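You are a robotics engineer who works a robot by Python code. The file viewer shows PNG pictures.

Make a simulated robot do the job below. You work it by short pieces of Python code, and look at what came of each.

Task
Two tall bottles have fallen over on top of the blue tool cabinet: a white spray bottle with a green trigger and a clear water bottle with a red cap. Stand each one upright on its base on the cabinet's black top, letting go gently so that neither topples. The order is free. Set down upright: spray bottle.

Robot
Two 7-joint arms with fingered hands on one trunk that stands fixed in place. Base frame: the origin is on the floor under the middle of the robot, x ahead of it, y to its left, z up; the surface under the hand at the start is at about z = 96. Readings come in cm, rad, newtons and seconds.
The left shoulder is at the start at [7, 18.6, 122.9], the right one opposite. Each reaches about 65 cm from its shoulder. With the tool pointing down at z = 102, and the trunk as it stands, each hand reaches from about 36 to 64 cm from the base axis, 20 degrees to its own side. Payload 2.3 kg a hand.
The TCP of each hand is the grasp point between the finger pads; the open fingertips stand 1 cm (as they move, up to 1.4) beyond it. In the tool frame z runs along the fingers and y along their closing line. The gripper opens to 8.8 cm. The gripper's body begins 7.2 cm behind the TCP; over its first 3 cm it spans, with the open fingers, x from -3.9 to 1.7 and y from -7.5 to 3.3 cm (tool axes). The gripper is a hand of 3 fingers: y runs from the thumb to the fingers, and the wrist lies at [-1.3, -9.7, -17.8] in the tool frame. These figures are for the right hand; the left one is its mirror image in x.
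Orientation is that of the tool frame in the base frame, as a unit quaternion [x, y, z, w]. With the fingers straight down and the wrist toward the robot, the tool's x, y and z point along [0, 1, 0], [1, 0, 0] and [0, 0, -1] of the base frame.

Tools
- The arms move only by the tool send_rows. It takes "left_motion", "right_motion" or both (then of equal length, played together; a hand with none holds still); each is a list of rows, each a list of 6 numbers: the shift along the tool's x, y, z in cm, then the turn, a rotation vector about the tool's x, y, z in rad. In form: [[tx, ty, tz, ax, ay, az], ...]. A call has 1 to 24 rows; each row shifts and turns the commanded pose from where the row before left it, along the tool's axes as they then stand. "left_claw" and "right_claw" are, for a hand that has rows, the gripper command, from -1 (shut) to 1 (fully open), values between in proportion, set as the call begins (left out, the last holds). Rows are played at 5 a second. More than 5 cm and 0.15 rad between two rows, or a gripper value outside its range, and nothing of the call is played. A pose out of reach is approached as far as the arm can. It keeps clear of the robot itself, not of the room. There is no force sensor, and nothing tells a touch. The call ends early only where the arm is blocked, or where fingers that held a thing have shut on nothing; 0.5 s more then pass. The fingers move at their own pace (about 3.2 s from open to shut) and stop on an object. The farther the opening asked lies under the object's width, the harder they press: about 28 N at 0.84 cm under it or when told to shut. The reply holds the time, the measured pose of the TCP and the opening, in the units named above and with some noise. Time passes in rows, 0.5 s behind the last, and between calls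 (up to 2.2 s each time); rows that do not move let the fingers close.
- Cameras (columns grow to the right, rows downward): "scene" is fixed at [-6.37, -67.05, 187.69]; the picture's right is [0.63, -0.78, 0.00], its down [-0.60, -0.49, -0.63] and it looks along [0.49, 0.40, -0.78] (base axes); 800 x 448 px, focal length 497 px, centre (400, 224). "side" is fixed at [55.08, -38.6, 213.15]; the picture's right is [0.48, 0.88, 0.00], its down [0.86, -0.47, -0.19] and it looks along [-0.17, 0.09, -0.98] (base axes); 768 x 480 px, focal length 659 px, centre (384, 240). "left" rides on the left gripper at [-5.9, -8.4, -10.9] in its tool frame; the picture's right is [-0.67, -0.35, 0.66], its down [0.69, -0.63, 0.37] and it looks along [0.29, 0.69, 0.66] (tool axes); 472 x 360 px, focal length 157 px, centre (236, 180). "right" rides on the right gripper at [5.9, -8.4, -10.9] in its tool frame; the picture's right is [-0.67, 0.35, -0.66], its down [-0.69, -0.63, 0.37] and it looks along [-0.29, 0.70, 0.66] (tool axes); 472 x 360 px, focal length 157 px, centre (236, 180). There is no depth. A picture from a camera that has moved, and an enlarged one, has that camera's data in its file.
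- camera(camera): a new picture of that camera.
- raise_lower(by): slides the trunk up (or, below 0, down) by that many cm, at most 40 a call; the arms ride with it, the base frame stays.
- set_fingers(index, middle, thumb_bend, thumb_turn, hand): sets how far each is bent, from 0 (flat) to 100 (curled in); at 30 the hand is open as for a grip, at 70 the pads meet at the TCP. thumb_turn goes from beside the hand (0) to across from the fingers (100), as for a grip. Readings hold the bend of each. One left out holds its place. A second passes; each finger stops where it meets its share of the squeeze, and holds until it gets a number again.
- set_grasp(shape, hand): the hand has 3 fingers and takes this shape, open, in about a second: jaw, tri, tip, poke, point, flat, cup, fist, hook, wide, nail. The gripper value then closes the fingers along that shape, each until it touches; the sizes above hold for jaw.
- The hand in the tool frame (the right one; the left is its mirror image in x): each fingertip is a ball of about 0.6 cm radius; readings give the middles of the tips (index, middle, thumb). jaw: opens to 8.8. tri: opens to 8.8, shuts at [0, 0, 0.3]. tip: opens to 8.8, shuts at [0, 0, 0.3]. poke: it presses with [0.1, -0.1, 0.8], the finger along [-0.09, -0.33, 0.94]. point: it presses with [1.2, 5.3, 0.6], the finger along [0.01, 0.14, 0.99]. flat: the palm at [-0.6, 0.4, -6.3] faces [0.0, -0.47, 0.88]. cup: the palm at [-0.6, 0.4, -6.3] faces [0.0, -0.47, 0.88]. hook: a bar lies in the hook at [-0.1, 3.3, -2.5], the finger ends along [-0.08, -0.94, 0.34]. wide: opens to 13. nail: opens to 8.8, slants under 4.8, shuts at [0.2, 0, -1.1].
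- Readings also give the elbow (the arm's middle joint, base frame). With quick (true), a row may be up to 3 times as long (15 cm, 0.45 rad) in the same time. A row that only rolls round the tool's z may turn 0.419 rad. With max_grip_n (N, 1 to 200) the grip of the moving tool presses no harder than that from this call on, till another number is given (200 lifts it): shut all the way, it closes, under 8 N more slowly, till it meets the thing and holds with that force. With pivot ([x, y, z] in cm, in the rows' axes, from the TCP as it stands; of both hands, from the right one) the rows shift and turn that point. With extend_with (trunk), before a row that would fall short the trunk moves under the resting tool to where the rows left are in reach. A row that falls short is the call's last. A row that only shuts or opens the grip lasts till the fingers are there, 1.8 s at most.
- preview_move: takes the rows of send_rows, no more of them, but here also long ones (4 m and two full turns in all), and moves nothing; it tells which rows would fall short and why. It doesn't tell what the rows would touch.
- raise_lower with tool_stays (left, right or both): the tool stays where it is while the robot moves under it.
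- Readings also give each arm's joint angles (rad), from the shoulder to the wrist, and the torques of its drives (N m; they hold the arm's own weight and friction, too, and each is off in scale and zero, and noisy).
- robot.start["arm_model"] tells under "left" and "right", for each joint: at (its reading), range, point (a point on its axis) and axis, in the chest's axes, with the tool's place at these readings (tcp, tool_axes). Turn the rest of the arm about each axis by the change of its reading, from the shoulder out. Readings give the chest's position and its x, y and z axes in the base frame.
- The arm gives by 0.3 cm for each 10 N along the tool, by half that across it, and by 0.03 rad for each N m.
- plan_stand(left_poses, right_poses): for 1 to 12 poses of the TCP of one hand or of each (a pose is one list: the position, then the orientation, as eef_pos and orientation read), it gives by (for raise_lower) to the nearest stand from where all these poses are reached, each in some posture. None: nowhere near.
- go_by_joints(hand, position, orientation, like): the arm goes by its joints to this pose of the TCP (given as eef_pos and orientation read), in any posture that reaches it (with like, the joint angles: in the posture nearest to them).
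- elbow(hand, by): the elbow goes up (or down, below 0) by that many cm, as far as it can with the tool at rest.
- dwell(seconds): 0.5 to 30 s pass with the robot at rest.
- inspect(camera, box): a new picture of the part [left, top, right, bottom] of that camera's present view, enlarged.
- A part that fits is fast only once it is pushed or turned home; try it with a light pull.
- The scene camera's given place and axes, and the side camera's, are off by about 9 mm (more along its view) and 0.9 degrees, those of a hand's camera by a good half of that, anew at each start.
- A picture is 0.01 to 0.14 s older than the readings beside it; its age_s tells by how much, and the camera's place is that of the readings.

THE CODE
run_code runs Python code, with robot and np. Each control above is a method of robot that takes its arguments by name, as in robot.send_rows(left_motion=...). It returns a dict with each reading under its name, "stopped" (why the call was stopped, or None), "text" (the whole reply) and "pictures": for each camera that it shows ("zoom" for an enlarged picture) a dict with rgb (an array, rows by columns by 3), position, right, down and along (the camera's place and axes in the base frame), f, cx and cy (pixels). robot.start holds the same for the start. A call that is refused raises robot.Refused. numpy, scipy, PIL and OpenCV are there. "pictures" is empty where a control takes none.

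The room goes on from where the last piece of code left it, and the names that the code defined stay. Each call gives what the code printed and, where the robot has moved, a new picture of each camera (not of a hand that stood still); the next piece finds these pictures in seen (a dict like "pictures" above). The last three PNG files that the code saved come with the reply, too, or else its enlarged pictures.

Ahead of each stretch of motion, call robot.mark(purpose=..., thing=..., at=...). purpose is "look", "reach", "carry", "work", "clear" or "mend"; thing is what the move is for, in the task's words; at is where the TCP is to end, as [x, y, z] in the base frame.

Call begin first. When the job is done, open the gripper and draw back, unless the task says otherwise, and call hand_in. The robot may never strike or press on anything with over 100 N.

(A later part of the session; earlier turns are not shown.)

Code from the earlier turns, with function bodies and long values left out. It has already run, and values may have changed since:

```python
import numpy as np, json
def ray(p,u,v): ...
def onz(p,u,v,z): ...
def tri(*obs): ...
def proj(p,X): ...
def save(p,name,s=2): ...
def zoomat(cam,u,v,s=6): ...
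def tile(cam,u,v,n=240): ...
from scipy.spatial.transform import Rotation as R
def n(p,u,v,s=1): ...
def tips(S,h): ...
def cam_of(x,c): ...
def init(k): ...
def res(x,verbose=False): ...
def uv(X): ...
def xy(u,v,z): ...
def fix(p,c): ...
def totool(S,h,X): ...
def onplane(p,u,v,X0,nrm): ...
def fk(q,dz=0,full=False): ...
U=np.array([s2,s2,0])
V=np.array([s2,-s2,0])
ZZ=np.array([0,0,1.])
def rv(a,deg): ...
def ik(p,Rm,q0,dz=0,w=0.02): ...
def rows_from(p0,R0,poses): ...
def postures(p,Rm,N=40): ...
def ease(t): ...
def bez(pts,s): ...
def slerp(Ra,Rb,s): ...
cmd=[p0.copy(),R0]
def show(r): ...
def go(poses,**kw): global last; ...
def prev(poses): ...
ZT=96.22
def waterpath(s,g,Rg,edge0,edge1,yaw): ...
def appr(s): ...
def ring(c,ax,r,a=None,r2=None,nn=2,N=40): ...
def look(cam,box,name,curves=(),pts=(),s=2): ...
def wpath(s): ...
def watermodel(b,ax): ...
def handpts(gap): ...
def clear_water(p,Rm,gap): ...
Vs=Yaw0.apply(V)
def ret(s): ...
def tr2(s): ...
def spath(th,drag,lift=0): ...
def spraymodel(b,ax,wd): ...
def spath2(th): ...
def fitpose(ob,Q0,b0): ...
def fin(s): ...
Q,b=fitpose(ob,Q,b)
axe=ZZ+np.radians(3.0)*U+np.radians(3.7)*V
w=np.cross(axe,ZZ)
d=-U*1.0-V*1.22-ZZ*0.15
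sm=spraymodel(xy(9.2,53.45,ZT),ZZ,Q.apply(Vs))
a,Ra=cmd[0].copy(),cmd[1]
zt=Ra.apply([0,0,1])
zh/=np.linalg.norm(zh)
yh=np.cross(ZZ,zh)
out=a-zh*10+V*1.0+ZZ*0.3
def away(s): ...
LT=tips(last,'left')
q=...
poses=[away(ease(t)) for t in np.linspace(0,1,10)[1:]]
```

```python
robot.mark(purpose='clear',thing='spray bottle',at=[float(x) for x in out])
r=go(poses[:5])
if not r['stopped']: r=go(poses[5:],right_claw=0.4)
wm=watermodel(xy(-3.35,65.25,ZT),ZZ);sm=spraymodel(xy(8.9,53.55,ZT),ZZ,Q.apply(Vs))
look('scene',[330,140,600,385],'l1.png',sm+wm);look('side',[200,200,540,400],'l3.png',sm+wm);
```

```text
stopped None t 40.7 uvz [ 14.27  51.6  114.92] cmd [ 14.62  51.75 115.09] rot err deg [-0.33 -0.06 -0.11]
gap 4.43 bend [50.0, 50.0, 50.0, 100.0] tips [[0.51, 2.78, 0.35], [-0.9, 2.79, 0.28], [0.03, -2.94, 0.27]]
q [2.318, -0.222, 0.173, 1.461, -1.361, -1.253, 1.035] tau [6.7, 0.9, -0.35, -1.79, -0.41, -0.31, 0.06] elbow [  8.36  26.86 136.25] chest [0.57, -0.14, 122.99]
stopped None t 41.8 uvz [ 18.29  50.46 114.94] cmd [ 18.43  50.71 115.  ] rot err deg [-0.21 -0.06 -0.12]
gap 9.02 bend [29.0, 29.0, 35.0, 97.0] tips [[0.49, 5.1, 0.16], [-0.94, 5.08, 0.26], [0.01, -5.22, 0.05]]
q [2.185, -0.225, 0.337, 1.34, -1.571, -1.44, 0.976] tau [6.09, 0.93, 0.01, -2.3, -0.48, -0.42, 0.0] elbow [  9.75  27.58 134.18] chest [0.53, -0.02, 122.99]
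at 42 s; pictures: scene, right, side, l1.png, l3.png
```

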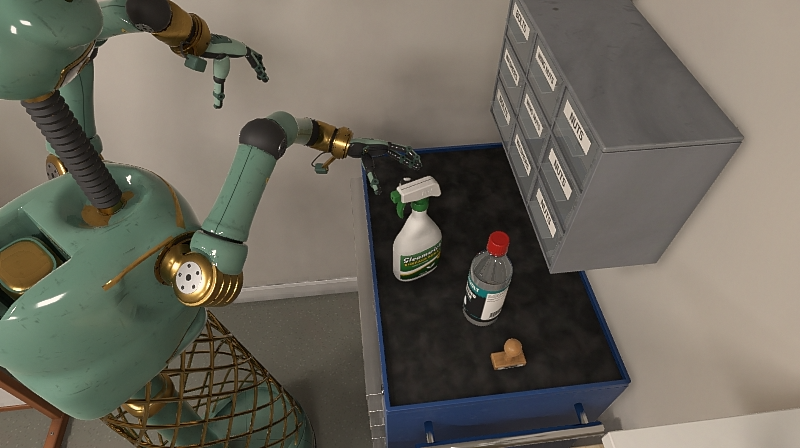

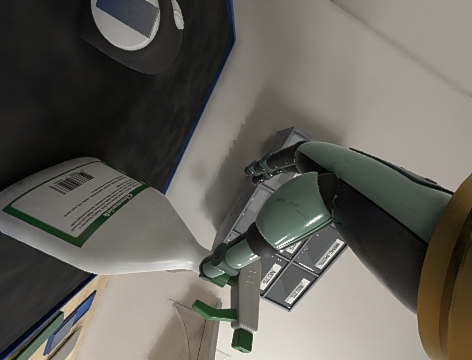

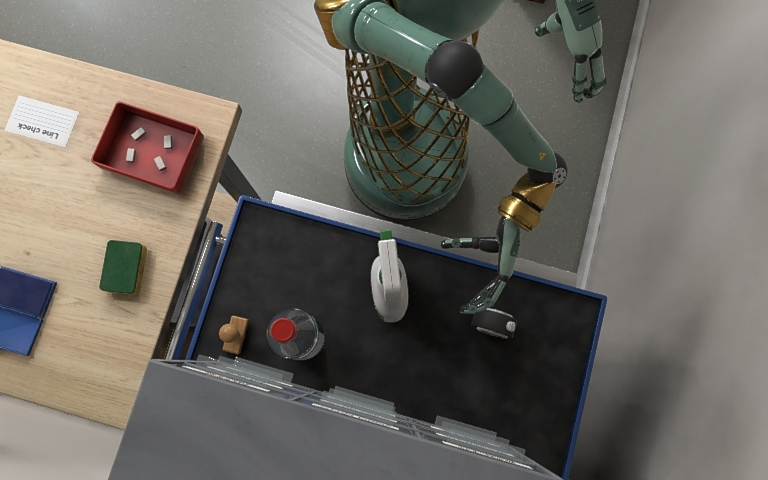

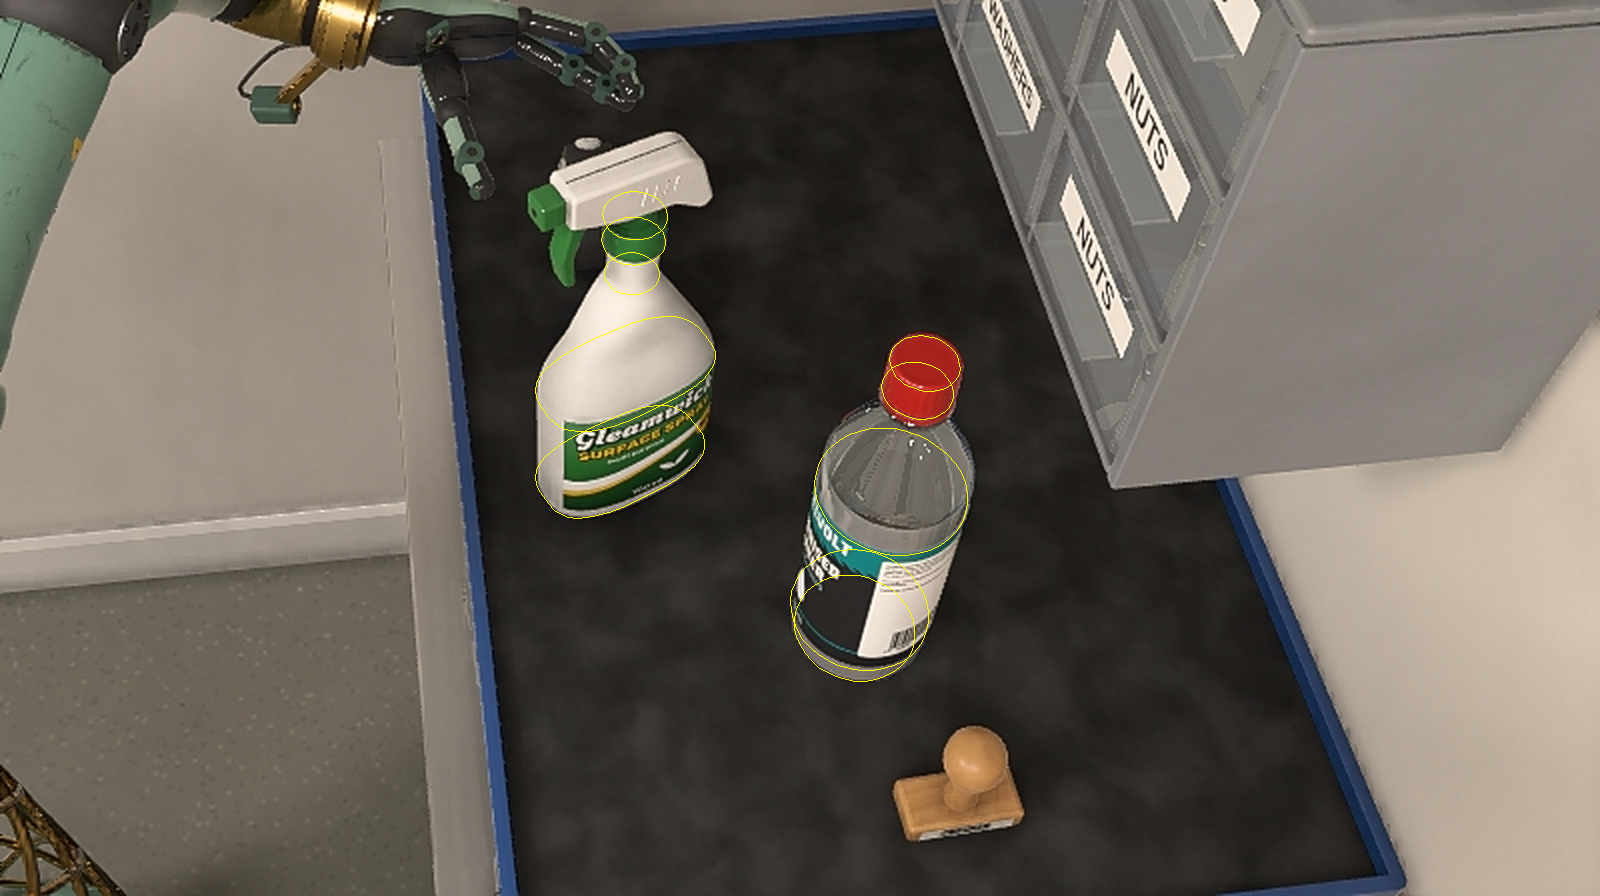

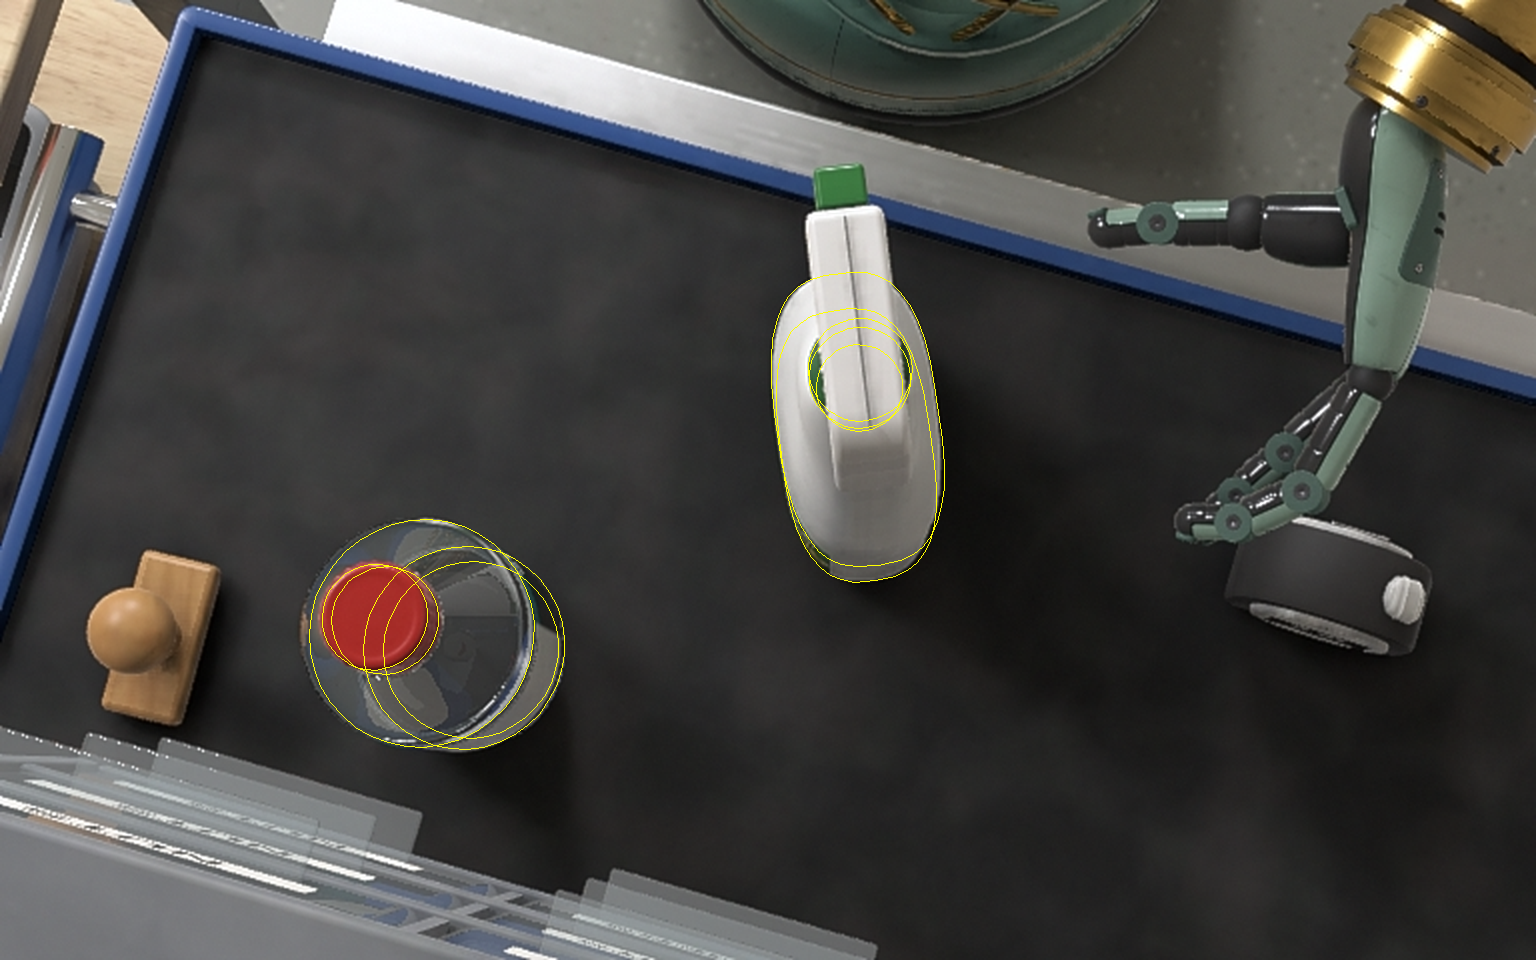

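Request:
hand_in()

```text
Handed in.
```

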